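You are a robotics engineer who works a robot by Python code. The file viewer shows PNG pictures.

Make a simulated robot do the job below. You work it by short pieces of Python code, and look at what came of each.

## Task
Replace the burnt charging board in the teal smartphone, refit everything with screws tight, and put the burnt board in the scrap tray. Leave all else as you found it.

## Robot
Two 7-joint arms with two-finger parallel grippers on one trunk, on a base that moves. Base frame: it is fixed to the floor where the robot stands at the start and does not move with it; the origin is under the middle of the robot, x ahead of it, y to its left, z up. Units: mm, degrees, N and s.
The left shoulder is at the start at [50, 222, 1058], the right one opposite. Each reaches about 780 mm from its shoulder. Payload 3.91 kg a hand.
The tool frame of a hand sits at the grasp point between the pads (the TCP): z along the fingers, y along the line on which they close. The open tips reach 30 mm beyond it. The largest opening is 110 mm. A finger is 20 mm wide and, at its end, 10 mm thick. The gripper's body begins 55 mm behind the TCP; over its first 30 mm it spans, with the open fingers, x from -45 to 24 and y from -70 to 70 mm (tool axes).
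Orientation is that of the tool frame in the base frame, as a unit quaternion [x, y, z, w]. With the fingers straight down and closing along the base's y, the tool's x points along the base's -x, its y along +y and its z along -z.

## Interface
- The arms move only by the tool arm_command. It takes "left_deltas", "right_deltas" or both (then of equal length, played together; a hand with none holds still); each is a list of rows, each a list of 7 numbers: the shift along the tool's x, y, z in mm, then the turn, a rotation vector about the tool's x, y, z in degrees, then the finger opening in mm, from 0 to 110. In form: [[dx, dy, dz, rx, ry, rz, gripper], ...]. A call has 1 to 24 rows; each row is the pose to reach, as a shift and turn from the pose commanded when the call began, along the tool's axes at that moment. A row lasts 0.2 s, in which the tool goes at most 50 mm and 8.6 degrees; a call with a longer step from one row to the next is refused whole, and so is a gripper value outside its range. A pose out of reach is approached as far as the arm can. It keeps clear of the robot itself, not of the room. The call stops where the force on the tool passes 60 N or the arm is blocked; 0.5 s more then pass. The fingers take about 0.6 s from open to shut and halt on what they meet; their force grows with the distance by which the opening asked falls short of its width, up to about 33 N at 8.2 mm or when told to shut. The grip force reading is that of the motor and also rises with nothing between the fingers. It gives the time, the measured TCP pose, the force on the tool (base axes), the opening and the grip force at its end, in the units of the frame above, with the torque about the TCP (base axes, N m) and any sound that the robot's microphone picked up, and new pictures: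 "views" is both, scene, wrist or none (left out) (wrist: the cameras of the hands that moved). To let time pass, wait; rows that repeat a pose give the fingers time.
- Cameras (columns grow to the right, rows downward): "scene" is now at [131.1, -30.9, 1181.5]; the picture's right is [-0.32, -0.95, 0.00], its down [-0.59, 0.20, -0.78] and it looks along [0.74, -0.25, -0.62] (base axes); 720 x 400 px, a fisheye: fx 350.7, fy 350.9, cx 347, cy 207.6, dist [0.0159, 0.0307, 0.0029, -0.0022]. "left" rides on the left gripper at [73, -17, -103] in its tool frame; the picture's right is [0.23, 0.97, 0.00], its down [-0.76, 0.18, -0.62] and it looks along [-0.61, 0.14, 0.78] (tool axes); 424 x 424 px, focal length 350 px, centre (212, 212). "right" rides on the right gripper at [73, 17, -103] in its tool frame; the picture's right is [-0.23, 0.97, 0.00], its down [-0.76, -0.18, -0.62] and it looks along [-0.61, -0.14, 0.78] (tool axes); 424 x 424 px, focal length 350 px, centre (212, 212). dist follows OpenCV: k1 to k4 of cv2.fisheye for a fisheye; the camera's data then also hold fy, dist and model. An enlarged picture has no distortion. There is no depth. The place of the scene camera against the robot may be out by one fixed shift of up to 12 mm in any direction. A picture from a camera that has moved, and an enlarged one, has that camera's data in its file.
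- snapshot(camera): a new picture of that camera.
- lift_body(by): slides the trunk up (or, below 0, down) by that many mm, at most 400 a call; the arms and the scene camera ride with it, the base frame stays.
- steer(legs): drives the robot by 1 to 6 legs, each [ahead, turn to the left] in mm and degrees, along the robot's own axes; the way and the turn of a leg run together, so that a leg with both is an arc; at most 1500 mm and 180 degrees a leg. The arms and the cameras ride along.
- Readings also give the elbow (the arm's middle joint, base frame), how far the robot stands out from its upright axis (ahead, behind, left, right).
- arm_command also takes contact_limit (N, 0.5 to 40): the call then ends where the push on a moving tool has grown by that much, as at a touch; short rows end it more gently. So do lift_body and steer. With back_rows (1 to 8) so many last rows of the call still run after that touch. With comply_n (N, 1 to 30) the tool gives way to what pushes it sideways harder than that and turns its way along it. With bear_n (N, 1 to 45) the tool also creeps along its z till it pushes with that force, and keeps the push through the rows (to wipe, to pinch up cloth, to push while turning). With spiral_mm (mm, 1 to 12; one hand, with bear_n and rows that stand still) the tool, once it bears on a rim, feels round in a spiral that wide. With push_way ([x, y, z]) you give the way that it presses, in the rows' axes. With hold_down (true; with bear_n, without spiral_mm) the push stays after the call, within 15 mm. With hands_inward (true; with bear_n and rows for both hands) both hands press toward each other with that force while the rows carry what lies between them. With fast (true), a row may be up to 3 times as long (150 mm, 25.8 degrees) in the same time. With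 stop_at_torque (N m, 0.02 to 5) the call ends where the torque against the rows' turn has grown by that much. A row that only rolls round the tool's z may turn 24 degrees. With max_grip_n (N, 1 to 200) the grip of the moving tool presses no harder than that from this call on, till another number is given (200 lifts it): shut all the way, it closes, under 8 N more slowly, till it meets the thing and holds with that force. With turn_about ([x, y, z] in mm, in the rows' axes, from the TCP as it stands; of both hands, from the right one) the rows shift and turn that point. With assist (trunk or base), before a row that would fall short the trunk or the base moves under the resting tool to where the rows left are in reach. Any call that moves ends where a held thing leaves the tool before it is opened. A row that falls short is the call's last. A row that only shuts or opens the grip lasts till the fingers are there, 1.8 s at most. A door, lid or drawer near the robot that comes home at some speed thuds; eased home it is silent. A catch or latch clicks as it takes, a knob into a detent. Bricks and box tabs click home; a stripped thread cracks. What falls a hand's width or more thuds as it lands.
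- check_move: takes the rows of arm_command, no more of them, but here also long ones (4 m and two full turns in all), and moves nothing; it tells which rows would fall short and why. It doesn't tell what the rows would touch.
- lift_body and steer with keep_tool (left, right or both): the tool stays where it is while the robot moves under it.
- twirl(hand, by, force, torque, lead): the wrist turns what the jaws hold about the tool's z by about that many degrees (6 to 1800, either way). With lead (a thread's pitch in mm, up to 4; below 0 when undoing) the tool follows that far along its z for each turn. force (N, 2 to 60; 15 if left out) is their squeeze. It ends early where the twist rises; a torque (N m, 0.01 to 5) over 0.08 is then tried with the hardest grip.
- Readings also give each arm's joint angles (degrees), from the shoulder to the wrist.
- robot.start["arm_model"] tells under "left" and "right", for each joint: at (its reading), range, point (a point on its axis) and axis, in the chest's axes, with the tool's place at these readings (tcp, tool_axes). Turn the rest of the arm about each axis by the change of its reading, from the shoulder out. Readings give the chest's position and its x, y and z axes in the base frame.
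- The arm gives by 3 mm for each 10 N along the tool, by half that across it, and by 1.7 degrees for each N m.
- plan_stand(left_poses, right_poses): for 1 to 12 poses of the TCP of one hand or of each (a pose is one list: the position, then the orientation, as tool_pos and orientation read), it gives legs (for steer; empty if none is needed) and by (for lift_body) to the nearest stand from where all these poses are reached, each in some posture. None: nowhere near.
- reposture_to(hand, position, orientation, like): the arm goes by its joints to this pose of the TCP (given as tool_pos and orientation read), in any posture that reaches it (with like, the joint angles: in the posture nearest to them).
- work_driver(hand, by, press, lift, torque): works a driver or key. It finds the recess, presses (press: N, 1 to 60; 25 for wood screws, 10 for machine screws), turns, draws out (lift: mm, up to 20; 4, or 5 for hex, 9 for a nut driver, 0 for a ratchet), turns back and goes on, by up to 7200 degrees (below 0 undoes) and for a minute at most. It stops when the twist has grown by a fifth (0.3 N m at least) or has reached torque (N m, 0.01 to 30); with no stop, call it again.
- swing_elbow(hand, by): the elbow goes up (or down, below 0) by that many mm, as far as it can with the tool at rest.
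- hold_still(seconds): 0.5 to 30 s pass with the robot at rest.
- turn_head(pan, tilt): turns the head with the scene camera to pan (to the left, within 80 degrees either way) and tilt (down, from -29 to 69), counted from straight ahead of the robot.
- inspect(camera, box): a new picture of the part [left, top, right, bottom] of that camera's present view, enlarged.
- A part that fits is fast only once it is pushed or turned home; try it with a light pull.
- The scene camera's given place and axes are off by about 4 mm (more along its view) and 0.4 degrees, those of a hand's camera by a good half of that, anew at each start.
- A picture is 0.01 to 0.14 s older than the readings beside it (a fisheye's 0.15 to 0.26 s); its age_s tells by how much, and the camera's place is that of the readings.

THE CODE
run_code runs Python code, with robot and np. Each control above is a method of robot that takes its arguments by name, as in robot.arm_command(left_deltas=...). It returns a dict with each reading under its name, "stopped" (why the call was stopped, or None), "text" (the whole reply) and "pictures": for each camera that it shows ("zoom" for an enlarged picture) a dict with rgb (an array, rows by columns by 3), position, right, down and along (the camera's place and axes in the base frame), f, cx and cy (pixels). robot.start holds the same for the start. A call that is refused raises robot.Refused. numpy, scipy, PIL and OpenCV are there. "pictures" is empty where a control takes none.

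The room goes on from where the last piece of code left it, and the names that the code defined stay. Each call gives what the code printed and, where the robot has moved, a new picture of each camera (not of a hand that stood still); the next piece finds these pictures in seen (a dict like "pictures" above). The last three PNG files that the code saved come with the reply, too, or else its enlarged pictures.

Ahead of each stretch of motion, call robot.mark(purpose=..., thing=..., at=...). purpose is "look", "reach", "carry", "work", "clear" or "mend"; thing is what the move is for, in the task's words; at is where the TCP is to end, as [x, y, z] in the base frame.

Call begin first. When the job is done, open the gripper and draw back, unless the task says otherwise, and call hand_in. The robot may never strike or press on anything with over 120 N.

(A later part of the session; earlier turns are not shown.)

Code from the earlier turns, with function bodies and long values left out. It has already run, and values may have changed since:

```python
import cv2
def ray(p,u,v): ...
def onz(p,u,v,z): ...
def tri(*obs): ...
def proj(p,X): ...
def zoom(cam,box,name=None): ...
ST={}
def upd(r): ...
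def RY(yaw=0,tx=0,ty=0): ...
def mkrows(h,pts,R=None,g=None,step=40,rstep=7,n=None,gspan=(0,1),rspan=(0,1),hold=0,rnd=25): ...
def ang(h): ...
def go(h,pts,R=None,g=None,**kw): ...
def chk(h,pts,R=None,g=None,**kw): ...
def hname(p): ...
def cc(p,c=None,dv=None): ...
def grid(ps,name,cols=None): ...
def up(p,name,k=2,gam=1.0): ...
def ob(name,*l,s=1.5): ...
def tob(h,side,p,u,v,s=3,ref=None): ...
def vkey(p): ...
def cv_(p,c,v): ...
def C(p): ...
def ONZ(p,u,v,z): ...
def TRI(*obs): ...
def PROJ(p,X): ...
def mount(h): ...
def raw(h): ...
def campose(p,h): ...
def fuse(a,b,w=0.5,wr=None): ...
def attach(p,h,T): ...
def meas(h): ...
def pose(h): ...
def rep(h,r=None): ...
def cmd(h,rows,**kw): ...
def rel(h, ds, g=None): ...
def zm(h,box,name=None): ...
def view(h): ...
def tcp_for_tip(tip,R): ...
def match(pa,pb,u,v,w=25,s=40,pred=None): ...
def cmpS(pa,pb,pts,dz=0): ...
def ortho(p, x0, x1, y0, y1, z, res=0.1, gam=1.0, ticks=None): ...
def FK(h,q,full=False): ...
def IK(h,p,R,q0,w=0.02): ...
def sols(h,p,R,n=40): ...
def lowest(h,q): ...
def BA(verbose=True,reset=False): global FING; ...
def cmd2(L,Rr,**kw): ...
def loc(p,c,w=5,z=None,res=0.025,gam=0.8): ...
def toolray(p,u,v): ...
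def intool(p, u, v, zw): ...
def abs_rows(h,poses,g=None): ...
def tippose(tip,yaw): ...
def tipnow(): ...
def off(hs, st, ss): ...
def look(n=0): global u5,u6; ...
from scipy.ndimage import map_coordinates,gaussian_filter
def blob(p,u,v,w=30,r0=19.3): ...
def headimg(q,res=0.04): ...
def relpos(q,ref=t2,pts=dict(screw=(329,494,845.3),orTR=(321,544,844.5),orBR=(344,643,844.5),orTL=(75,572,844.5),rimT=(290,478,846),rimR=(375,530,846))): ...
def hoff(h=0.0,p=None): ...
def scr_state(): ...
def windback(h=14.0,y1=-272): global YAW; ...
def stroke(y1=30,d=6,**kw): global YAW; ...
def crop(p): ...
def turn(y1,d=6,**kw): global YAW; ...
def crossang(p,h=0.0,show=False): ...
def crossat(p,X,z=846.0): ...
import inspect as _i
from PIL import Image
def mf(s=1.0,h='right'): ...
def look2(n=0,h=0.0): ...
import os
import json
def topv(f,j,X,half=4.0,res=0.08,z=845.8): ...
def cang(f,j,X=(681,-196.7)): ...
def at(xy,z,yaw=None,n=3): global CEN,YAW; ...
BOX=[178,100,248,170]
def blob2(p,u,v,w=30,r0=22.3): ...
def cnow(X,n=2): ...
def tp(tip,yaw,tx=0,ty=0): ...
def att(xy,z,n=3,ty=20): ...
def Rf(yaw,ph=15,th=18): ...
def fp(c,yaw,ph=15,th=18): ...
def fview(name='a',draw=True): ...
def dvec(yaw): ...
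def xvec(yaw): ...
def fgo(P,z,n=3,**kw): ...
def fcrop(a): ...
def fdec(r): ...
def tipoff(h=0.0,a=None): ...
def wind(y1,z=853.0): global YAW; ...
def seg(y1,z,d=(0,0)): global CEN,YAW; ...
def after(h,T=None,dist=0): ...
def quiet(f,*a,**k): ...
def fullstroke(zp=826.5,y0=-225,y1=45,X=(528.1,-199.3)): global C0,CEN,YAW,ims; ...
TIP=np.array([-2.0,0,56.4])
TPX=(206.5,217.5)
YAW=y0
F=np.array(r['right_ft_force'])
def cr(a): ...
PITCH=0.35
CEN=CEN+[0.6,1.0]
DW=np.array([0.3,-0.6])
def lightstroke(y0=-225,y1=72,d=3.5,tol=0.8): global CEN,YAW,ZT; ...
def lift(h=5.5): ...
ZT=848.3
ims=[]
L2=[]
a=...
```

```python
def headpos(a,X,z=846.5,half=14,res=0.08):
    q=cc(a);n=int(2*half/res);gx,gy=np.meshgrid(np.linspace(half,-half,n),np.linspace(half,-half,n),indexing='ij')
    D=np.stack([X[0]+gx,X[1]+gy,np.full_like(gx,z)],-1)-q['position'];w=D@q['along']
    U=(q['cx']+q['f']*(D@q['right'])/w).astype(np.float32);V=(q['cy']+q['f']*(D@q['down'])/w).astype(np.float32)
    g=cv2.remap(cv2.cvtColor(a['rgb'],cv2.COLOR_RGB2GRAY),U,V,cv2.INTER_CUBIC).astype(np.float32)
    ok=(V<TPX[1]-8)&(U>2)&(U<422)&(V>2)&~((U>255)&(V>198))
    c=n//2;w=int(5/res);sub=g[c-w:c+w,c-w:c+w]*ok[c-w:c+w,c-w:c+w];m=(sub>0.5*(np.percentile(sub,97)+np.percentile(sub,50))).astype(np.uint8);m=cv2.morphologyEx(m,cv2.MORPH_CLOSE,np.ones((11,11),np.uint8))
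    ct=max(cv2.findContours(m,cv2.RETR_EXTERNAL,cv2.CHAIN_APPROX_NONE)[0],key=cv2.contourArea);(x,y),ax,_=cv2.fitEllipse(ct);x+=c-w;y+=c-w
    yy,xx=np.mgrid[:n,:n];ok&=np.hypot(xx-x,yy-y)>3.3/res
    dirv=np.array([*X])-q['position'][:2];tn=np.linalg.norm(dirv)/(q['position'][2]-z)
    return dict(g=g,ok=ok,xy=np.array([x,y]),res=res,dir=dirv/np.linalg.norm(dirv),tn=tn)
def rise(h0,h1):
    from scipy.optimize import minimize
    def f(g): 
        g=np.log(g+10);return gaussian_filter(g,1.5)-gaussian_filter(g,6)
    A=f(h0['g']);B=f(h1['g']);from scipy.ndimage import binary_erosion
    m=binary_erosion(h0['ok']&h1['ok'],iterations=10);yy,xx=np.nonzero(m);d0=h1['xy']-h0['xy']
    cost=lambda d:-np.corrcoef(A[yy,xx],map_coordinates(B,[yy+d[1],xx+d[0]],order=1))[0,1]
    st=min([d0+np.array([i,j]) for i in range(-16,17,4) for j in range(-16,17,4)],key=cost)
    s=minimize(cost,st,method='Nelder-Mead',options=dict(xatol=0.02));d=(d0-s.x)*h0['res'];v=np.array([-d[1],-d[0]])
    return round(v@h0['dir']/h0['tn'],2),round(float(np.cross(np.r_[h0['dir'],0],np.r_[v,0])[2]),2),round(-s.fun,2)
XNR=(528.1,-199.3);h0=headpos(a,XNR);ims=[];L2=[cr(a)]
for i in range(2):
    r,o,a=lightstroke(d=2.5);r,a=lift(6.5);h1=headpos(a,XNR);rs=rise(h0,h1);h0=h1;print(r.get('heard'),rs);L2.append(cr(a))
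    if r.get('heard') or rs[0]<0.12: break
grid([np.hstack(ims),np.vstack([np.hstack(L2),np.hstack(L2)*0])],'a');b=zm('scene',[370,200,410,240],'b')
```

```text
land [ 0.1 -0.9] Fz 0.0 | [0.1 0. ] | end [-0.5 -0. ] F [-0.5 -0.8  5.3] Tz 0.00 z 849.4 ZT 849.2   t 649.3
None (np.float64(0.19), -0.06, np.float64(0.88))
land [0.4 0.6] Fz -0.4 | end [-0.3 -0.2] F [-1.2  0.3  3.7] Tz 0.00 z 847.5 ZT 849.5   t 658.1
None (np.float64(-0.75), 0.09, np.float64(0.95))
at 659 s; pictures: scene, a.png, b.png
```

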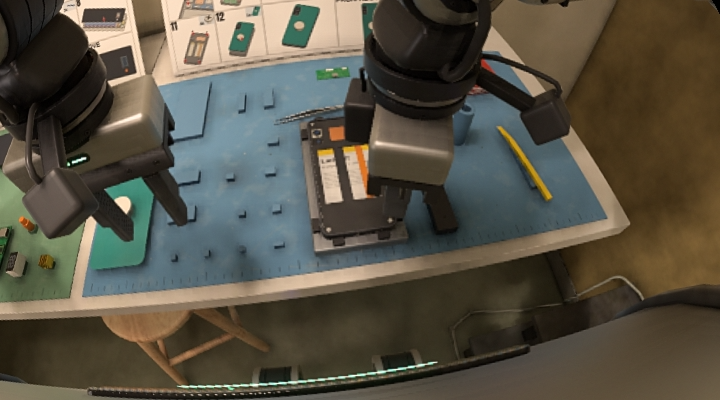

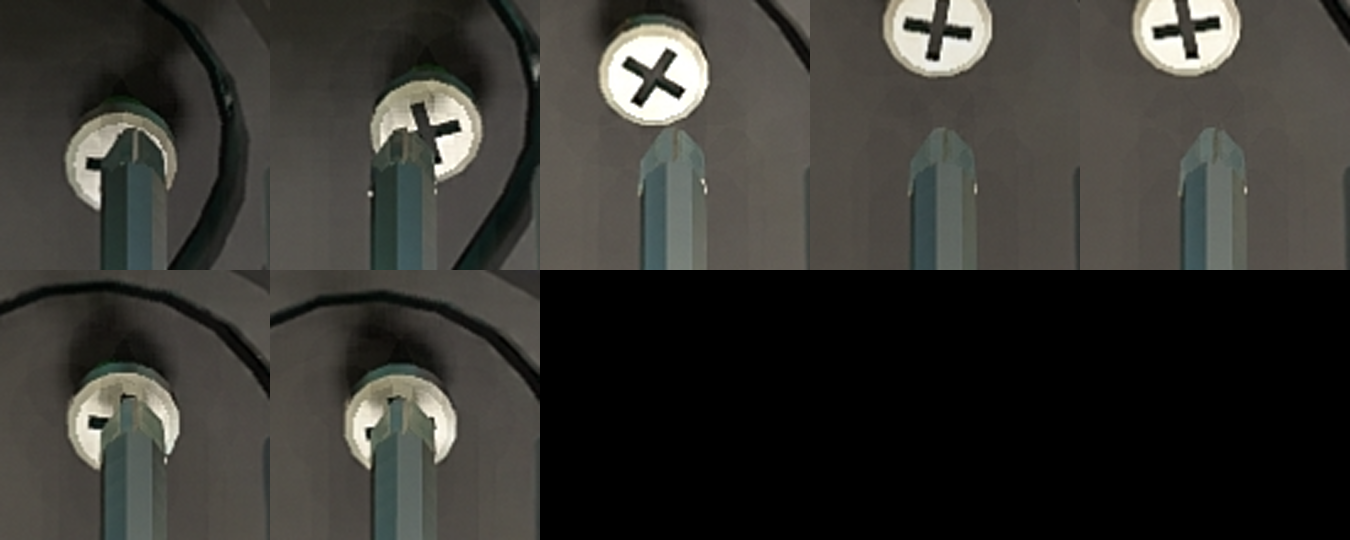

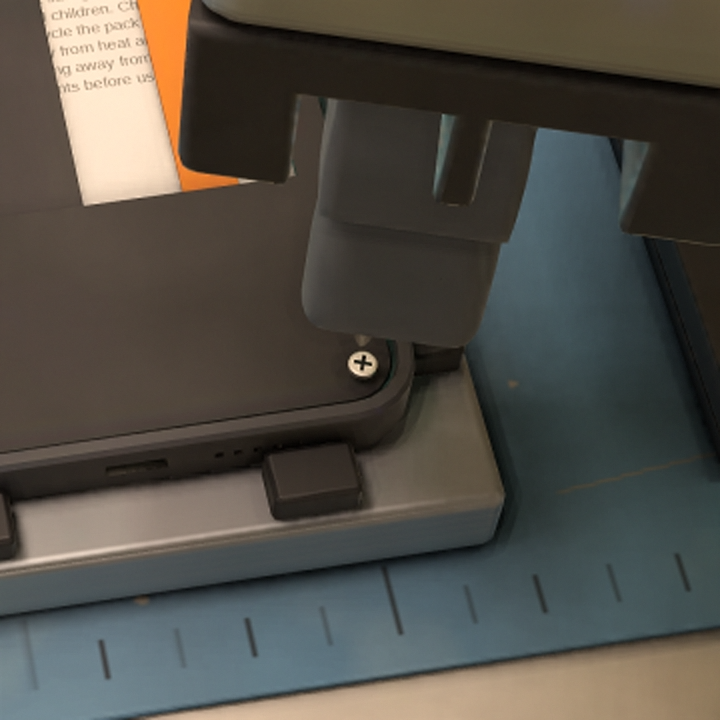

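```python
ZT=848.6;ims=[];L2=[cr(a)]
r,o,a=lightstroke(y0=-130,d=2.0);r,a=lift(5.5);h1=headpos(a,XNR);rs=rise(h0,h1);h0=h1;print(r.get('heard'),rs);L2.append(cr(a))
grid([np.hstack(ims),np.vstack([np.hstack(L2),np.hstack(L2)*0])],'a');up(a,'b',2,0.7)
```

```text
land [ 0.6 -0.8] Fz -0.7 | [-0.3 -0.7] | end [-1.4  1.1] F [-1.1 -1.   3.7] Tz 0.00 z 848.2 ZT 848.8   t 665.9
None (np.float64(1.11), -0.43, np.float64(0.96))
at 667 s; pictures: scene, a.png, b.png
```

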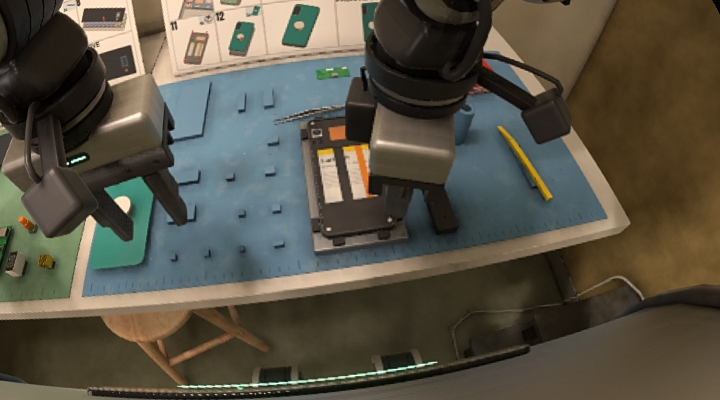

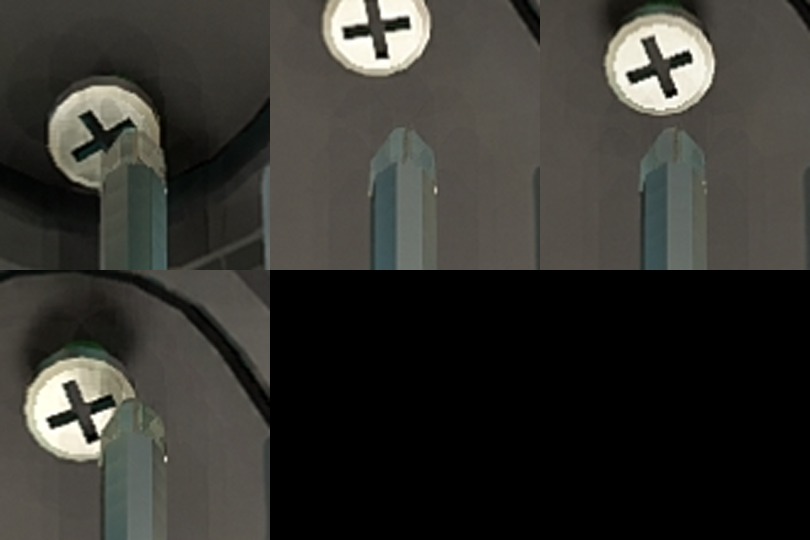

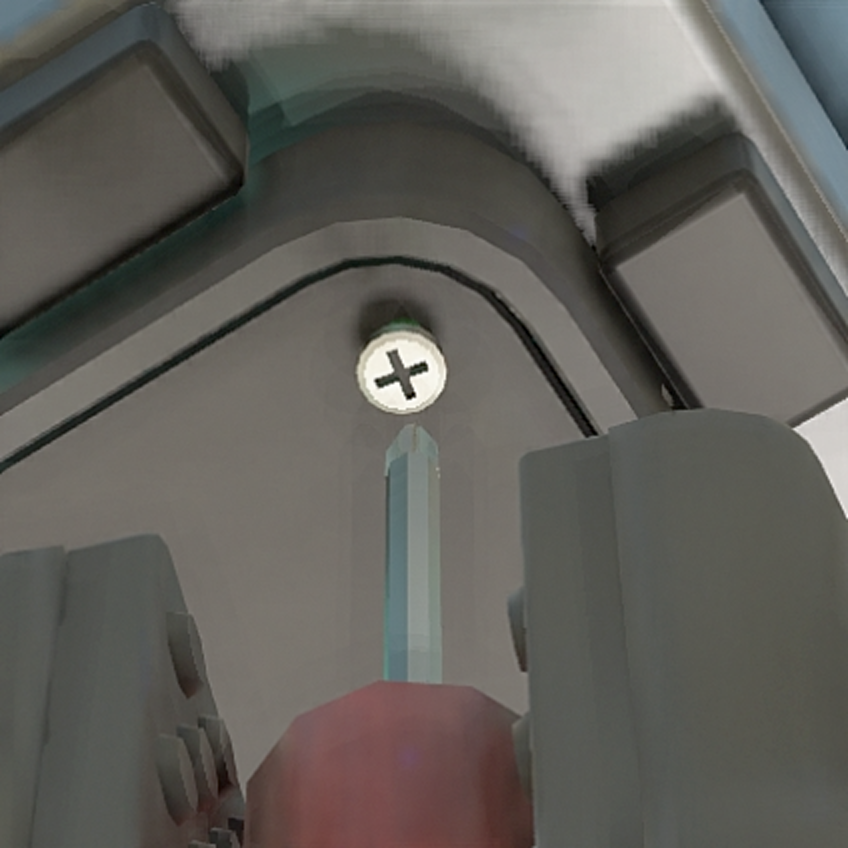

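```python
robot.mark(purpose='clear',thing='screw',at=[540,110,940])
r=go('left',[[540,110,940]],RY(5),44)
off=CEN-np.array([528.1,-199.3]);print('cmd offset',off)
XNL=(527.05,-136.3);C1=np.array(XNL)+[0,-0.3]
robot.mark(purpose='reach',thing='screw',at=[528,-137,910])
seq=[tippose([*(CEN+(C1-CEN)*s),z],72-27*s) for s,z in ((0.03,858),(0.2,860),(0.45,860),(0.7,859),(0.9,858),(1,856.5),(1,856.5))]
rows=abs_rows('right',seq);print(robot.check_move(right_deltas=rows)['text'])
r=cmd('right',rows);YAW=45;CEN=C1.copy()
print(ST['right_joint angles'],ST["right joints allow a turn about the tool's z of"])
o,a=tipoff(9.8);print(o);up(a,'a',2,0.7)
for y in (-215,-235,-255): print(y,robot.check_move(right_deltas=abs_rows('right',[tippose([*CEN,851],45)]+wind(y,851)))['text'][:150])
```

```text
left read [536.7 108.1 938.1] [ 5.04 -0.11 -0.12] F [0.6, -0.2, 0.7] T [0.03, -0.02, 0.01] gap 44.4 gf 0.0 t 668.2 stopped: None
  !! off by [-2.09 -2.26 -1.16]
   meas-cmd [-2.09 -2.26 -1.16] est [537.91 107.74 938.84] [ 5.07 -0.01 -0.12]
cmd offset [-0.31  0.53]
every row is in reach
right read [ 525.6 -137.6  912.9] [45.03 -0.11 -0.04] F [1.1, 0.0, 0.2] T [-0.02, 0.01, 0.0] gap 11.2 gf 32.9 t 670.0 stopped: None
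[113.4, 17.5, -99.6, 124.1, -72.3, 76.1, -123.2] [270.0, -50.0]
[ 0.2  -0.02]
-215 right hand would fall short: row 12, 13, 14, 15, 16 (row 12: joint 7 at its end (1 is at the shoulder); short by 1.0 mm and 119.0 degrees; another pos
-235 right hand would fall short: row 12, 13, 14, 15, 16, 17 (row 12: joint 7 at its end (1 is at the shoulder); short by 1.0 mm and 118.0 degrees; another
-255 right hand would fall short: row 12, 13, 14, 15, 16, 17, 18 (row 12: joint 7 at its end (1 is at the shoulder); short by 1.0 mm and 116.0 degrees; ano
at 670 s; pictures: scene, right, left, a.png
```

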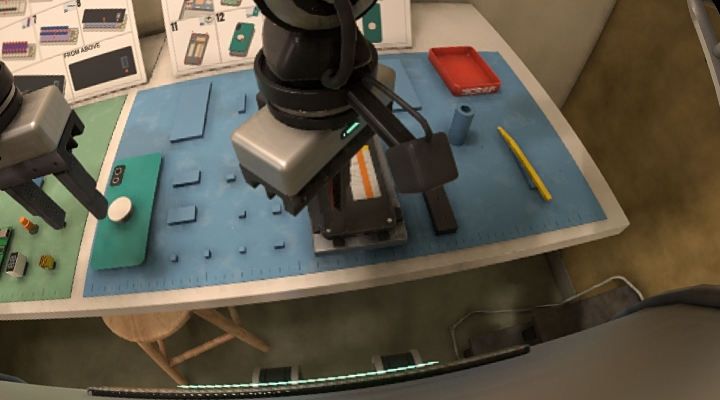

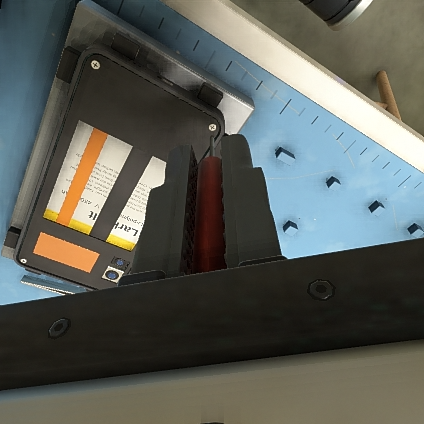

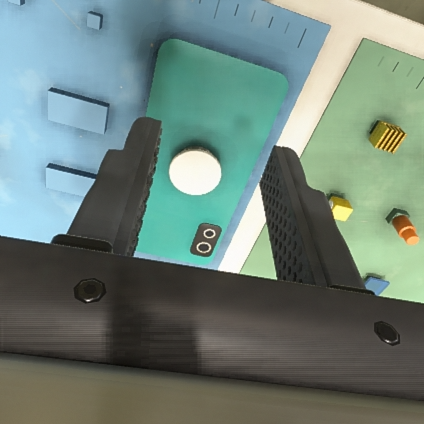

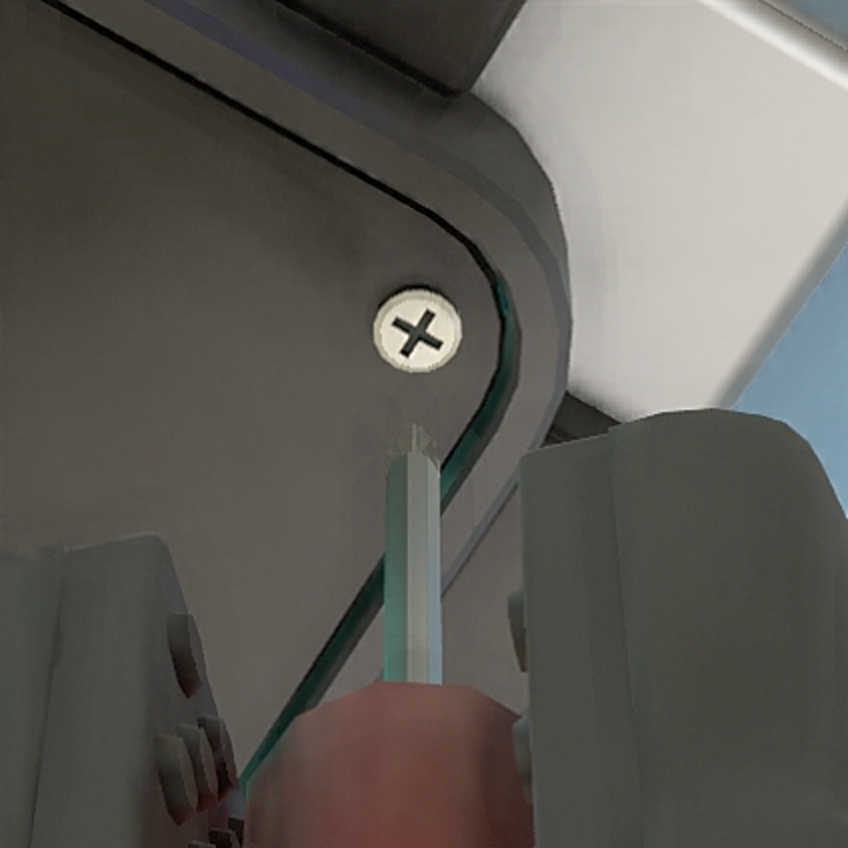

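```python
def xang(a,X,z=846.0):
    q=cc(a);j=dict(position=q['position'],right=q['right'],down=q['down'],along=q['along'],f=q['f'],cx=q['cx'],cy=q['cy'])
    f=sorted([f for f in os.listdir('pics') if f.endswith('_zoom.png')],key=lambda f:int(f.split('_')[0]))[-1]
    return round(float(cang(f,json.load(open('pics/'+f[:-4]+'.json')),X)[0]),1)
def firm(X,y0,y1,dz=20.0,LD=(-2.0,-3.4),nseg=3,hl=9.5):
    # from hovering at yaw YAW; CEN = unloaded centre. Ends hovering hl over the head at y1.
    global CEN,YAW,LA
    s=np.sign(y1-y0);LD=np.array(LD)*dz/20;zp=ZT-dz;log=[]
    seq=[tippose([*CEN,ZT+min(5.5,max(3.5,tipnow()[2]-ZT))],YAW)]
    if abs(y0-YAW)>6: seq+=wind(y0,ZT+4.5);CEN=CEN+DW*s
    seq+=[tippose([*CEN,z],y0) for z in (ZT+2,ZT+0.3,ZT+0.3,ZT+0.3)]
    r=quiet(cmd,'right',abs_rows('right',seq));YAW=y0
    o,a=tipoff(0.3);log.append('land %s'%np.round(o,1))
    for i in range(2):
        if np.hypot(*o)<0.8: break
        r=quiet(at,CEN-o*0.85,ZT+0.2);o,a=tipoff(0.2);log.append('%s'%np.round(o,1))
    Cl=CEN-o;CEN=Cl+LD
    r=quiet(cmd,'right',abs_rows('right',[tippose([*(Cl+LD*k),ZT-dz*k],YAW) for k in (0.15,0.5,0.8,0.95,1)]));F=np.array(r['right_ft_force']);o,a=tipoff();log.append('F%s'%F)
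    ok=not r['stopped']
    if ok:
      for y in np.linspace(y0,y1,nseg+1)[1:]:
        d=np.clip(-o*0.7+F[:2]/6,-1,1)
        r=quiet(seg,y,zp,d);F=np.array(r['right_ft_force']);o,a=tipoff();log.append('%s Fz%.0f T%.2f %s'%(np.round(o,1),F[2],r['right_torque'][2],r.get('heard') or ''))
        if r['stopped'] or np.hypot(*o)>2.0: ok=False;break
    if r['stopped']: print(' | '.join(log),'STOPPED',r['stopped']);return False,None
    im1=cr(a);Cu=CEN-LD
    r=quiet(cmd,'right',abs_rows('right',[tippose([*(CEN+(Cu-CEN)*k),z],YAW) for k,z in ((0.3,zp+dz*0.33),(0.7,zp+dz*0.7),(1,ZT),(1,ZT+5),(1,ZT+hl),(1,ZT+hl))]));CEN=Cu
    a=zm('right',BOX);c=xang(a,X);o,_=tipoff(hl,a);CEN=CEN-o*0.8;LA=a
    try: rs=rise(H0,headpos(a,X))
    except Exception as e: rs=(np.nan,)
    print(' | '.join(log),'=> cross',c,'rise',[float(v) for v in rs],'t',ST['clock']);ims.append(np.vstack([im1,cr2(a)]));return ok,rs[0]
def cr2(a): return cv2.resize(a['rgb'][115:225,152:262],(270,270),interpolation=cv2.INTER_CUBIC)
robot.mark(purpose='work',thing='screw',at=[527,-137,883])
H0=headpos(a,XNL);print(xang(a,XNL));CEN=CEN-o;ZT=846.7;ims=[];DW=np.array([0.4,-0.3])
for i in range(3):
    ok,h=firm(XNL,-225,45 if i==0 else 45,dz=19.5)
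    if not ok or h>0.25: break
Image.fromarray(np.hstack(ims)).save('a.png')
```

```text
Traceback (most recent call last):
  File "code176", line 34, in <module>
    H0=headpos(a,XNL);print(xang(a,XNL));CEN=CEN-o;ZT=846.7;ims=[];DW=np.array([0.4,-0.3])
                            ~~~~^^^^^^^
  File "code176", line 4, in xang
    return round(float(cang(f,json.load(open('pics/'+f[:-4]+'.json')),X)[0]),1)
                       ~~~~^^^^^^^^^^^^^^^^^^^^^^^^^^^^^^^^^^^^^^^^^^^^^
  File "code129", line 7, in cang
    rr=np.hypot(xx-x,yy-y)*0.04;top=np.percentile(g[rr<1.5],70);w=np.clip(top-g-0.25*top,0,0.35*top)*(rr<1.5)
                                    ~~~~~~~~~~~~~^^^^^^^^^^^^^^
IndexError: index -1 is out of bounds for axis 0 with size 0
at 670 s; pictures: none, as the robot has not moved
```

```python
def hcen(a,h):
    o,_=tipoff(h,a);q=cc(a);tz=(a['tcp']+pose('right')[1].apply(TIP))[2];T=onz(q,*TPX,tz);return np.array([T[0]-o[0],T[1]-o[1],tz-h]),o
def samp(a,P):
    q=cc(a);D=P-q['position'];w=D@q['along'];U=q['cx']+q['f']*(D@q['right'])/w;V=q['cy']+q['f']*(D@q['down'])/w
    return map_coordinates(cv2.cvtColor(a['rgb'],cv2.COLOR_RGB2GRAY).astype(float),[V,U],order=1,mode='nearest'),U,V
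def xang(a,C):
    gx,gy=np.meshgrid(np.arange(-2,2,0.04),np.arange(-2,2,0.04),indexing='ij');g,_,_=samp(a,np.stack([C[0]+gx,C[1]+gy,np.full_like(gx,C[2])],-1));x=y=0
    for it in range(4):
        rr=np.hypot(gx-x,gy-y);top=np.percentile(g[rr<1.5],70);w=np.clip(0.75*top-g,0,0.35*top)*(rr<1.45);x,y=(w*gx).sum()/w.sum(),(w*gy).sum()/w.sum()
    zc=(gx-x)+1j*(gy-y);return round(float(np.degrees(np.angle((w*zc**4/np.maximum(abs(zc),.04)**2).sum()))/4),1),np.array([C[0]+x,C[1]+y,C[2]])
def headpos(a,C,z=846.5,half=14,res=0.08):
    q=cc(a);u,v=proj(q,C);X=onz(q,u,v,z);n=int(2*half/res);gx,gy=np.meshgrid(np.linspace(half,-half,n),np.linspace(half,-half,n),indexing='ij')
    g,U,V=samp(a,np.stack([X[0]+gx,X[1]+gy,np.full_like(gx,z)],-1))
    ok=(U>2)&(U<422)&(V>2)&(V<422)&~((U>250)&(V>198))&~((U<130)&(V>260))&~((abs(U-206)<20)&(V>TPX[1]-10))&(V<330)&(np.hypot(gx,gy)>3.3)
    d=X[:2]-q['position'][:2];return dict(g=g,ok=ok,xy=np.array([n/2,n/2]),res=res,dir=d/np.linalg.norm(d),tn=np.linalg.norm(d)/(q['position'][2]-z))
def state(hl,a=None):
    a=zm('right',BOX) if a is None else a
    C,o=hcen(a,hl);c,C=xang(a,C);return c,headpos(a,C),o,a
src=_i.getsource(firm)
old=src[src.index("    a=zm('right',BOX);c=xang"):src.index("    print(' | '.join(log),'=> cross'")]
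exec(src.replace(old,"    c,hp,o,a=state(hl);CEN=CEN-o*0.8;LA=a;rs=rise(H0,hp)\n"))
c,H0,o,a=state(9.8);print(c,o);CEN=CEN-o;ZT=846.7;ims=[];DW=np.array([0.4,-0.3])
for i in range(3):
    ok,h=firm(XNL,-225,45,dz=19.5)
    if not ok or h>0.25: break
Image.fromarray(np.hstack(ims)).save('a.png')
```

```text
1.4 [ 0.2  -0.05]
land [0.1 0.1] | F[-1.8 -1.8 49.7] | [ 0.8 -0.4] Fz48 T-0.20  | [ 0.  -0.5] Fz46 T-0.15  | [-0.7 -0.3] Fz45 T-0.13  => cross 2.7 rise [0.0, 0.0, 0.95] t 682.0
land [-0.5 -0.4] | F[-2.  -2.6 52.6] | [0.7 0. ] Fz51 T-0.20  | [-0.2  0.2] Fz49 T-0.18  | [-0.6 -0.3] Fz48 T-0.15  => cross 3.5 rise [0.0, 0.0, 0.94] t 693.3
land [ 0.6 -0.5] | F[-1.3 -3.2 54.7] | [0.3 0. ] Fz49 T-0.12  | [-0.2  0. ] Fz48 T-0.16  | [-0.8  0.2] Fz48 T-0.13  => cross 4.7 rise [0.0, -0.0, 0.94] t 704.8
at 705 s; pictures: scene, a.png
```

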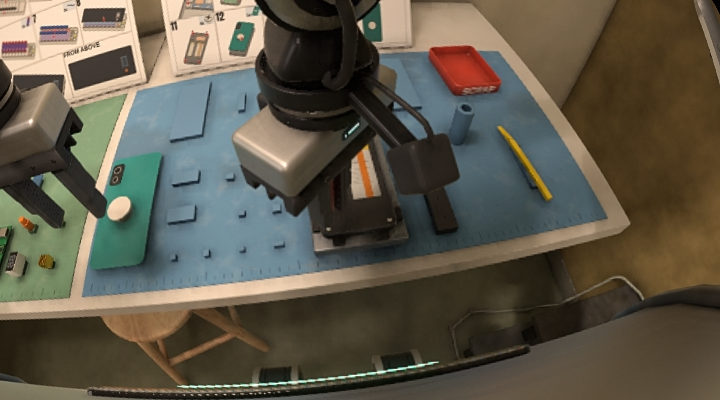

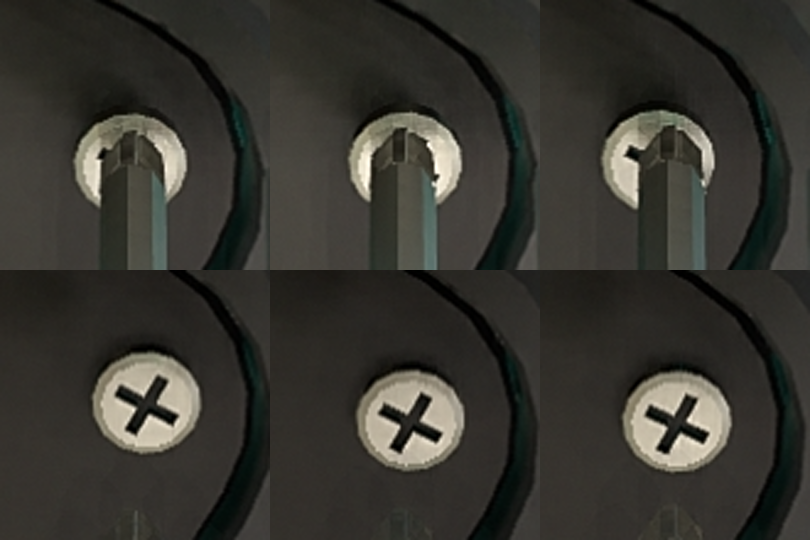

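```python
def xload(a,C):
    best=[];rad=np.linspace(0.45,1.1,6)[None,:,None];lat=np.array([-.15,0,.15])[None,None,:]
    for a_ in np.arange(-45,45,1.0):
        th=np.radians(a_+np.arange(4)*90)[:,None,None];bx=(rad*np.cos(th)-lat*np.sin(th)).ravel();by=(rad*np.sin(th)+lat*np.cos(th)).ravel()
        D=np.array([(i,j) for i in(-.1,0,.1) for j in(-.1,0,.1)])
        P=np.stack([C[0]+D[:,:1]+bx,C[1]+D[:,1:]+by,np.full((9,72),C[2])],-1);g,U,V=samp(a,P)
        m=~((abs(U-TPX[0])<np.clip(6+(V-TPX[1]+6)*0.8,0,15.5))&(V>TPX[1]-7))
        s=np.where(m.sum(1)>=8,(g*m).sum(1)/np.maximum(m.sum(1),1)+40/np.sqrt(np.maximum(m.sum(1),1)),999);best.append((s.min(),a_))
    best.sort();return best[0][1],round(best[0][0])
def land(y0,s=1):
    global CEN,YAW
    seq=[tippose([*CEN,ZT+min(5.5,max(3.5,tipnow()[2]-ZT))],YAW)]
    if abs(y0-YAW)>6: seq+=wind(y0,ZT+4.5);CEN=CEN+DW*s
    seq+=[tippose([*CEN,z],y0) for z in (ZT+2,ZT+0.3,ZT+0.3,ZT+0.3)]
    r=quiet(cmd,'right',abs_rows('right',seq));YAW=y0
    o,a=tipoff(0.3);log=['land %s'%np.round(o,1)]
    for i in range(2):
        if np.hypot(*o)<0.6: break
        r=quiet(at,CEN-o*0.85,ZT+0.2);o,a=tipoff(0.2);log.append('%s'%np.round(o,1))
    CEN=CEN-o;print(*log)
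def press(dz,LD=(-2.3,-3.9)):
    global CEN,ZP,LDN,F,O
    LDN=np.array(LD)*dz/20;Cl=CEN.copy();CEN=Cl+LDN;ZP=ZT-dz
    r=quiet(cmd,'right',abs_rows('right',[tippose([*(Cl+LDN*k),ZT-dz*k],YAW) for k in (0.15,0.5,0.8,0.95,1)]));F=np.array(r['right_ft_force']);a=zm('right',BOX);C,O=hcen(a,0)
    print('press',F,np.round(O,1),xload(a,C),r['stopped'] or '');return r
def slow(dy,n=20,Ft=54.0):
    global CEN,YAW,ZP,F,O
    C1=CEN+np.clip(-O*0.7+F[:2]/6,-1,1);Z1=ZP-np.clip((Ft-F[2])/3.2,-2,2)
    seq=[tippose([*(CEN+(C1-CEN)*min(1,k/4)),ZP+(Z1-ZP)*min(1,k/4)],YAW+dy*k/n) for k in range(1,n+1)]
    r=quiet(cmd,'right',abs_rows('right',seq));YAW+=dy;CEN=C1;ZP=Z1;F=np.array(r['right_ft_force']);a=zm('right',BOX);C,O=hcen(a,0);x=xload(a,C)
    print('yaw',round(YAW),'F',F,'T',r['right_torque'][2],'off',np.round(O,1),'cross',x,r.get('heard') or '',r['stopped'] or '','t',ST['clock']);ims.append(cr(a));return r,x[0]
def unload(hl=9.5):
    global CEN,LA
    Cu=CEN-LDN;dz=ZT-ZP
    r=quiet(cmd,'right',abs_rows('right',[tippose([*(CEN+(Cu-CEN)*k),z],YAW) for k,z in ((0.3,ZP+dz*0.33),(0.7,ZP+dz*0.7),(1,ZT),(1,ZT+5),(1,ZT+hl),(1,ZT+hl))]));CEN=Cu
    c,hp,o,a=state(hl);CEN=CEN-o*0.8;LA=a;rs=rise(H0,hp);print('lifted: cross',c,'rise',[float(v) for v in rs],r.get('heard') or '');return rs[0]
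def show(name='a',W=6):
    L=list(ims)
    while len(L)%W and len(L)>W: L.append(L[0]*0)
    Image.fromarray(np.vstack([np.hstack(L[i:i+W]) for i in range(0,len(L),W)])).save(name+'.png')
ims=[];land(-225);r=press(19.5)
for i in range(4):
    if r['stopped'] or np.hypot(*O)>1.8: break
    r,x=slow(40)
show()
```

```text
land [ 0.5 -0.3] [-0.4 -0.1]
press [-2.6 -2.6 52.9] [-0.3 -0. ] (np.float64(9.0), 41) 
yaw -185 F [-1.2 -1.3 48.9] T -0.14 off [ 0.2 -0.5] cross (np.float64(14.0), 54)   t 715.0
yaw -145 F [ 1.  -2.2 54.2] T -0.24 off [ 0.1 -0.5] cross (np.float64(5.0), 26)   t 719.2
yaw -105 F [ 1.8 -1.4 51.2] T -0.12 off [-0.1 -0.4] cross (np.float64(11.0), 37)   t 723.5
yaw -65 F [-0.2  0.2 54. ] T -0.15 off [-0.2 -0.1] cross (np.float64(12.0), 32)   t 727.9
at 728 s; pictures: scene, right, a.png
```

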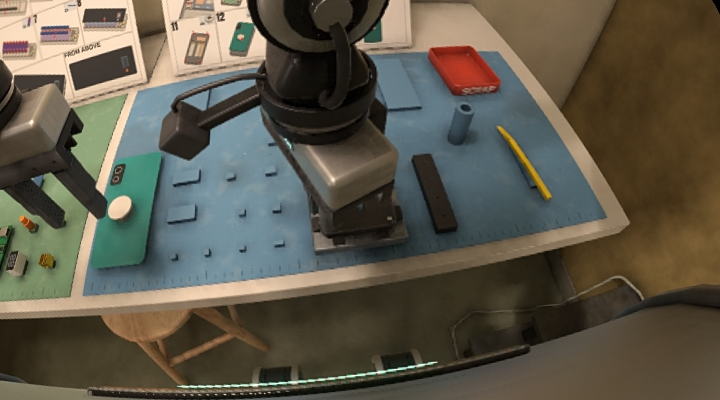

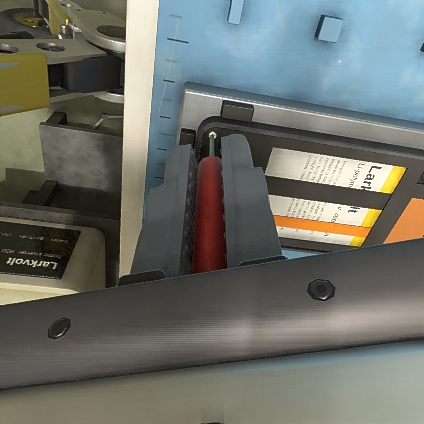

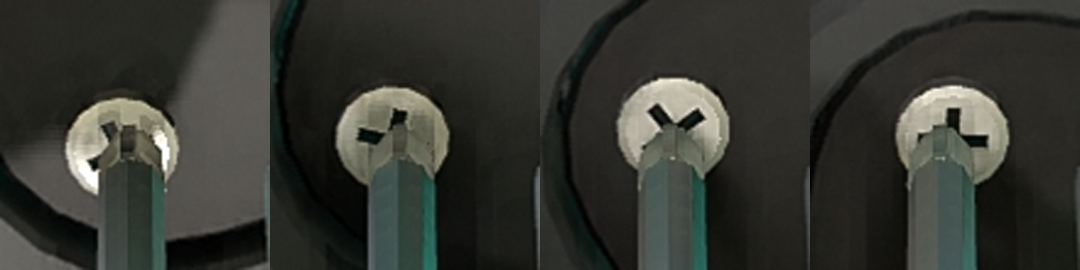

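```python
ims=[]
for i in range(3):
    r,x=slow(40,Ft=55)
    if r['stopped'] or np.hypot(*O)>1.8: break
show()
```

```text
yaw -25 F [-0.9 -0.7 53.3] T -0.17 off [-0.1  0.1] cross (np.float64(10.0), 38)   t 732.2
yaw 15 F [-0.5 -1.3 55.5] T -0.15 off [-0.2  0.2] cross (np.float64(10.0), 87)   t 736.6
yaw 55 F [-2.3  0.7 55.9] T -0.18 off [-0.4  0.1] cross (np.float64(19.0), 69)   t 740.8
at 741 s; pictures: scene, right, a.png
```

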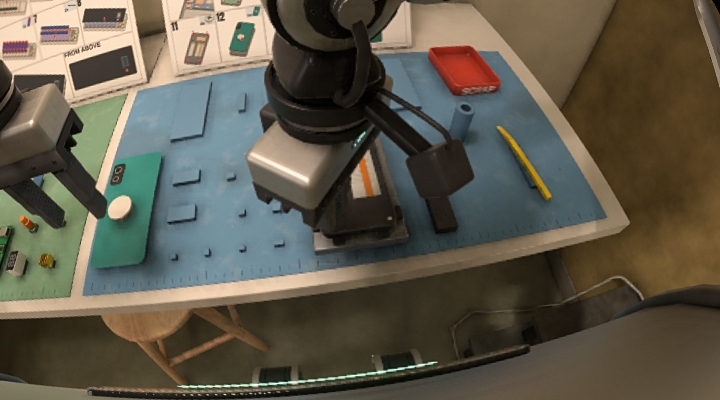

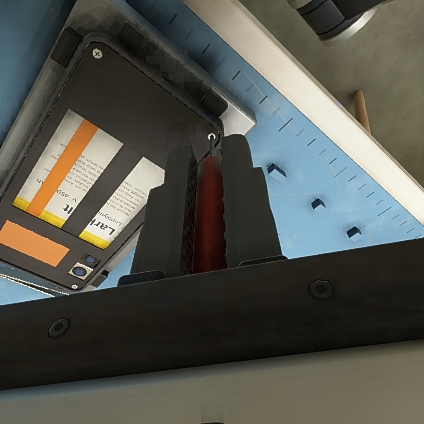

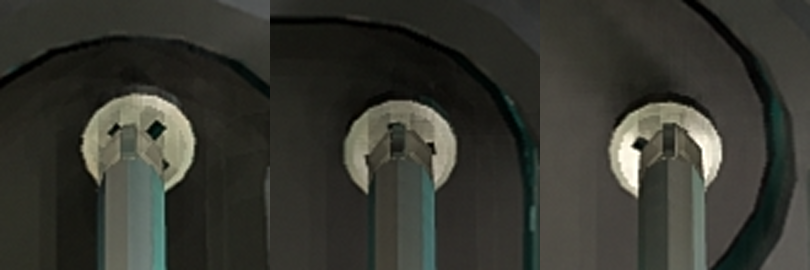

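```python
h=unload();up(LA,'a',2,0.7)
# stored views of the near-right screw during the strokes in which it gave
Z=sorted([f for f in os.listdir('pics') if f.endswith('_zoom.png')],key=lambda f:int(f.split('_')[0]))
T=[]
for f in Z:
    k=int(f.split('_')[0])
    if k<920 or k>1060: continue
    j=json.load(open('pics/'+f[:-4]+'.json'))
    if j['position'][2]>1120: continue
    t=topv(f,j,(528.1,-199.3),5,0.07)
    if t is None: continue
    t=t.copy();cv2.putText(t,'%d %d z%.0f'%(k,round(np.degrees(np.arctan2(j['right'][1],j['right'][0]))-76.7),j['position'][2]-103-56.4),(2,12),0,0.4,(0,255,255),1);T.append(t)
W=11
while len(T)%W: T.append(np.zeros_like(T[0]))
Image.fromarray(np.vstack([np.hstack(T[i:i+W]) for i in range(0,len(T),W)])).save('b.png')
```

```text
lifted: cross 13.6 rise [0.0, 0.0, 0.72]
at 742 s; pictures: scene, right, a.png, b.png
```

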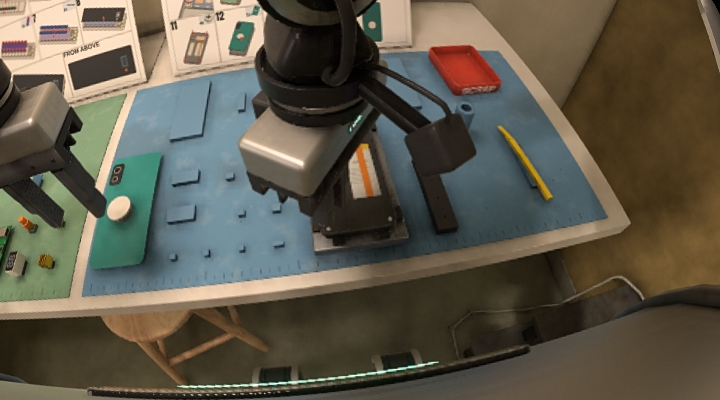

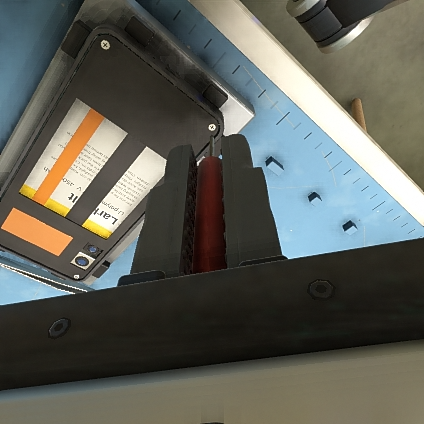

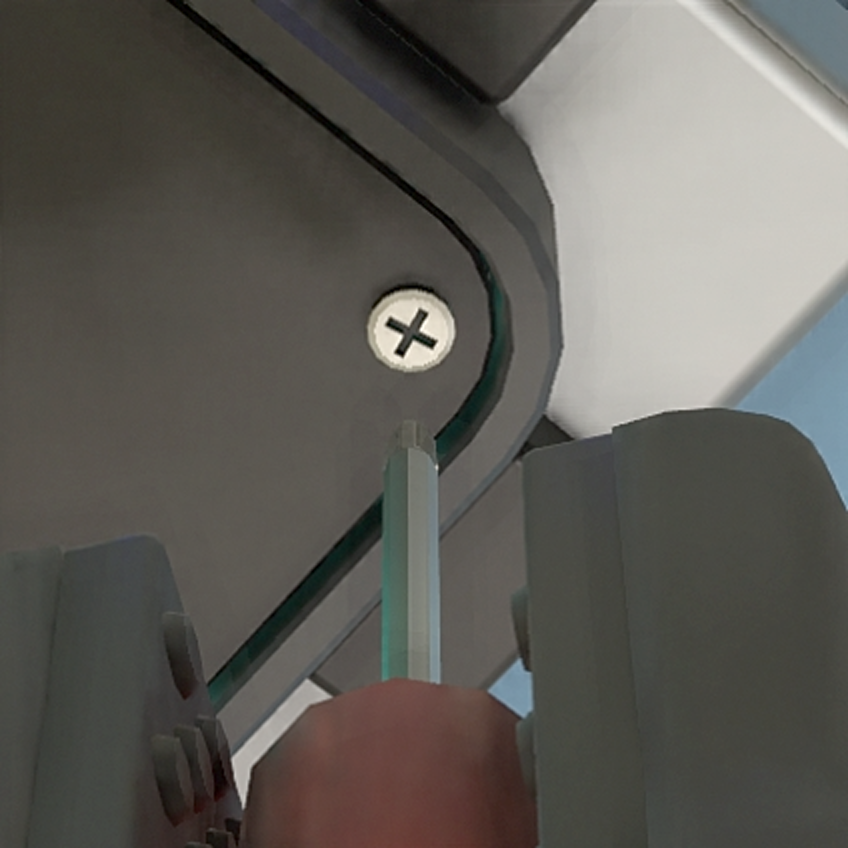

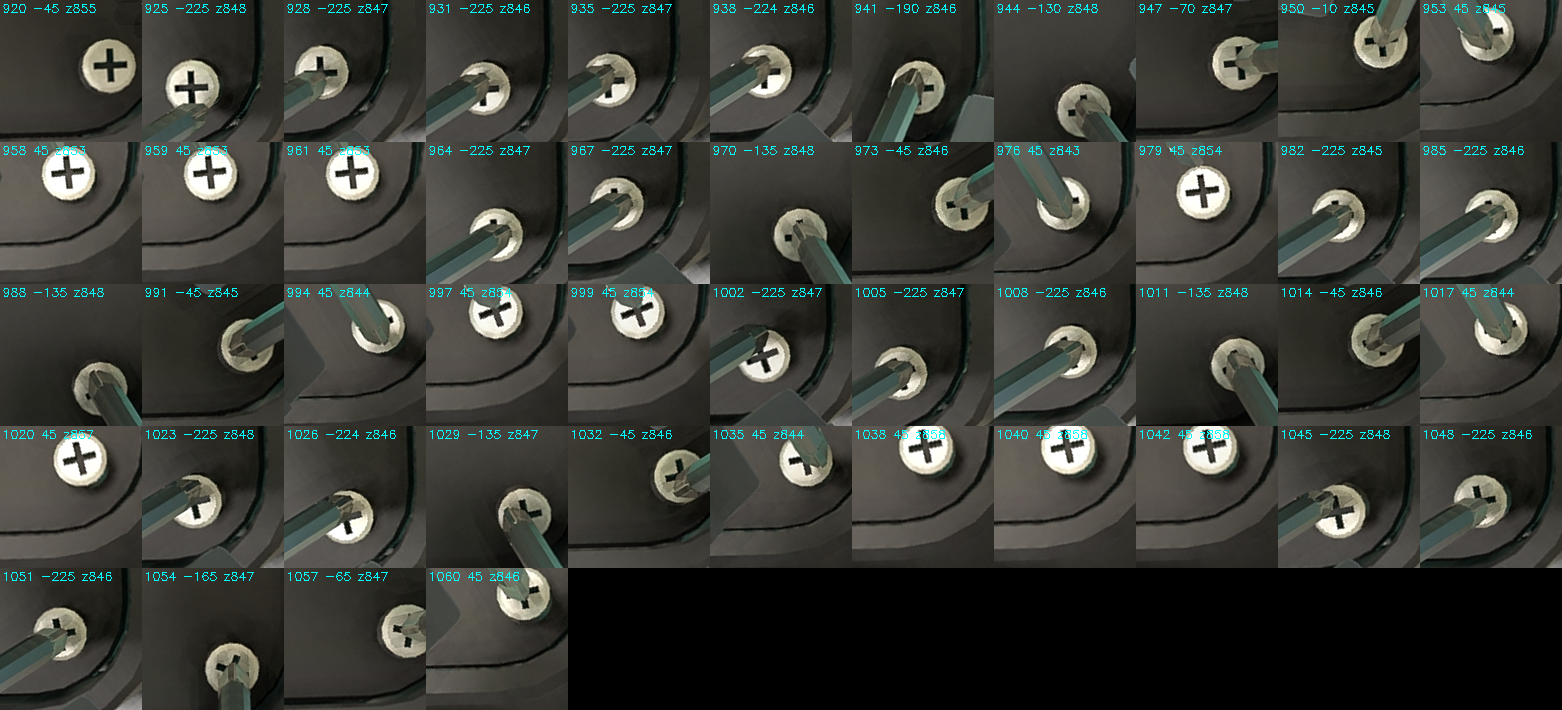

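```python
TPX=(205.7,216.0)
ims=[];land(-225);r=press(20.5)
for i in range(5):
    if r['stopped'] or np.hypot(*O)>1.8: break
    r,x=slow(54,n=14,Ft=55.5)
show();h=unload()
```

```text
land [ 0.7 -1. ] [-0.3 -0.8] [-0.1  0.2]
press [-3.4 -1.7 52.9] [-0.1  0.2] (np.float64(14.0), 32) 
yaw -171 F [-1.1 -1.  55.8] T -0.18 off [0.1 0.2] cross (np.float64(7.0), 60)   t 752.0
yaw -117 F [-0.1 -0.8 50.4] T -0.17 off [-0.2 -0.1] cross (np.float64(16.0), 56)   t 755.3
yaw -63 F [-0.4 -0.4 53.3] T -0.2 off [-0.5  0.2] cross (np.float64(18.0), 31)   t 758.3
yaw -9 F [-0.7 -0.3 54.6] T -0.15 off [-0.4 -0.2] cross (np.float64(-37.0), 29)   t 761.5
yaw 45 F [-0.9 -0.7 55.2] T -0.13 off [-0.1 -0.5] cross (np.float64(20.0), 50)   t 764.7
lifted: cross 21.7 rise [0.0, -0.0, 0.91]
at 766 s; pictures: scene, right, a.png
```

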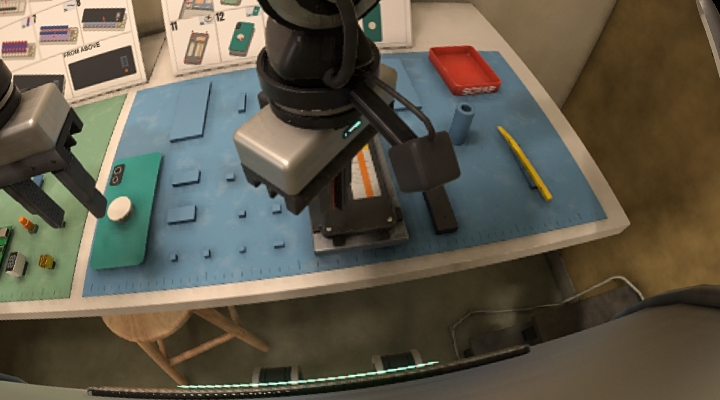

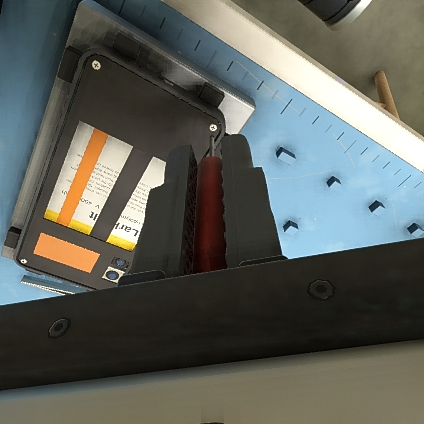

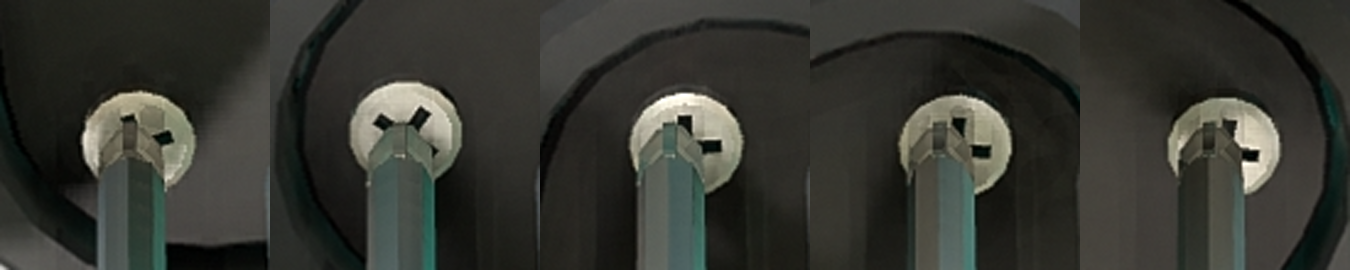

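```python
def rise(h0,h1):
    from scipy.optimize import minimize
    from scipy.ndimage import binary_erosion
    def f(g): 
        g=np.log(g+10);return gaussian_filter(g,1.5)-gaussian_filter(g,6)
    A=f(h0['g']);B=f(h1['g'])
    m=binary_erosion(h0['ok']&h1['ok'],iterations=10);yy,xx=np.nonzero(m);d0=h1['xy']-h0['xy']
    cost=lambda d:-np.corrcoef(A[yy,xx],map_coordinates(B,[yy+d[1],xx+d[0]],order=1))[0,1]
    st=min([d0+np.array([i,j]) for i in range(-16,17,4) for j in range(-16,17,4)],key=cost).astype(float)
    s=minimize(cost,st,method='Nelder-Mead',options=dict(xatol=0.02,initial_simplex=[st,st+[2,0],st+[0,2]]));d=(d0-s.x)*h0['res'];v=np.array([-d[1],-d[0]])
    return round(v@h0['dir']/h0['tn'],2),round(float(np.cross(np.r_[h0['dir'],0],np.r_[v,0])[2]),2),round(-s.fun,2)
print(rise(H0,state(9.5)[1]))
ims=[];land(-225);r=press(10);ims.append(cr(zm('right',BOX)))
r,x=slow(30,n=5,Ft=25)
show()
```

```text
(np.float64(0.0), -0.02, np.float64(0.91))
land [ 0.2 -0.1]
press [ 0.  -1.3 28.4] [0.2 0. ] (np.float64(22.0), 79) 
yaw -195 F [-0.2 -0.4 26.3] T -0.06 off [ 0.2 -0. ] cross (np.float64(-38.0), 51)   t 772.7
at 773 s; pictures: scene, right, a.png
```

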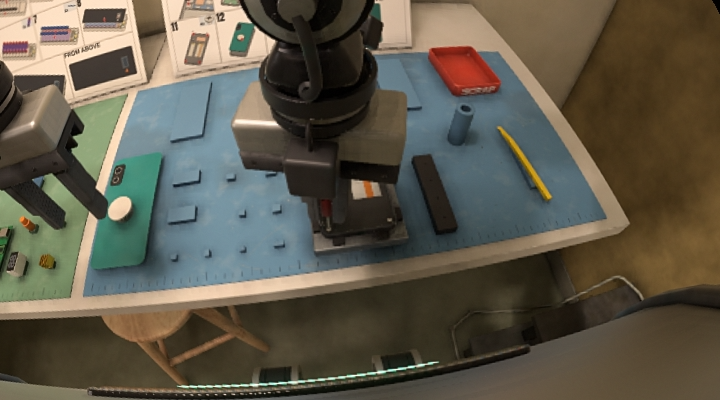

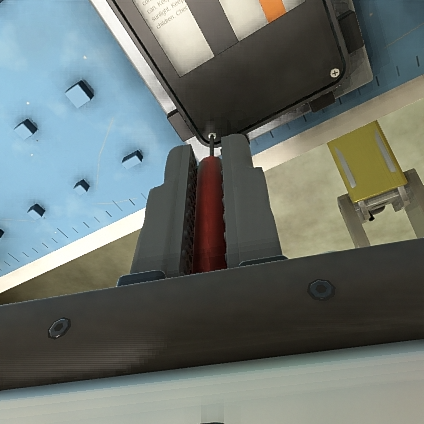

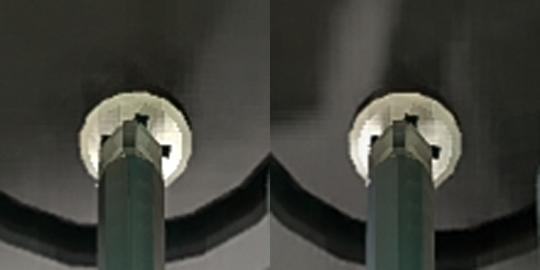

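```python
ims=[];r=seg(-60,ZP+1);o,a=tipoff();ims.append(cr(a));r=seg(75,ZP+2,np.clip(-o*0.7,-1,1));ZP+=2;ims.append(cr(zm('right',BOX)))
TH=410;ZT=846.7+0.35*TH/360;CEN=CEN-LDN
def light(y0=-225,y1=75,d=3.0,tol=0.8,hl=None):
    global TH,CEN
    I0=len(ims);r,o,a=lightstroke(y0,y1,d,tol);del ims[I0:];ims.append(cr(a));TH+=y1-y0
    C,_=hcen(a,0);print('    cross',xload(a,C)[0],'count',TH)
    return r
for i,d in enumerate((6,4,3,3)):
    r=light(d=d)
    if r['stopped'] or r.get('heard'): break
r,a=lift(8);c,hp,o,a=state(8);print(c,rise(H0,hp));ims.append(cr2(a));show()
```

```text
right read [ 525.2 -135.2  902.3] [-60.51   0.45  -0.13] F [-1.8, 1.0, 20.2] T [-0.01, 0.06, -0.04] gap 11.5 gf 33.4 t 774.6 stopped: None
right read [ 526.6 -140.   903.1] [75.04  0.78 -0.27] F [-0.2, 1.8, 15.4] T [0.09, -0.02, -0.01] gap 11.4 gf 33.1 t 776.7 stopped: None
land [ 0.7 -0.8] Fz -0.7 | [-0.5 -0.6] | end [-0.6  0.3] F [-0.4 -2.  15. ] Tz -0.01 z 847.0 ZT 847.4   t 785.7
    cross -12.0 count 710
land [ 0.7 -0.4] Fz 1.3 | [-0.4 -0.4] | end [-0.4  0.3] F [ 0.6 -1.2  9.7] Tz 0.00 z 847.6 ZT 847.7   t 794.7
    cross 27.0 count 1010
land [0.9 0.1] Fz 3.2 | [0.1 0.3] | end [-0.3 -0.4] F [ 2.  -1.6  7.7] Tz 0.02 z 847.9 ZT 848.0   t 803.8
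    cross 6.0 count 1310
land [0.5 0.3] Fz -0.2 | end [-0.1 -0.1] F [-1.2  0.4 11.4] Tz 0.02 z 848.5 ZT 848.3   t 812.2
    cross -10.0 count 1610
-11.9 (np.float64(2.33), 0.83, np.float64(0.58))
at 813 s; pictures: scene, right, a.png
```

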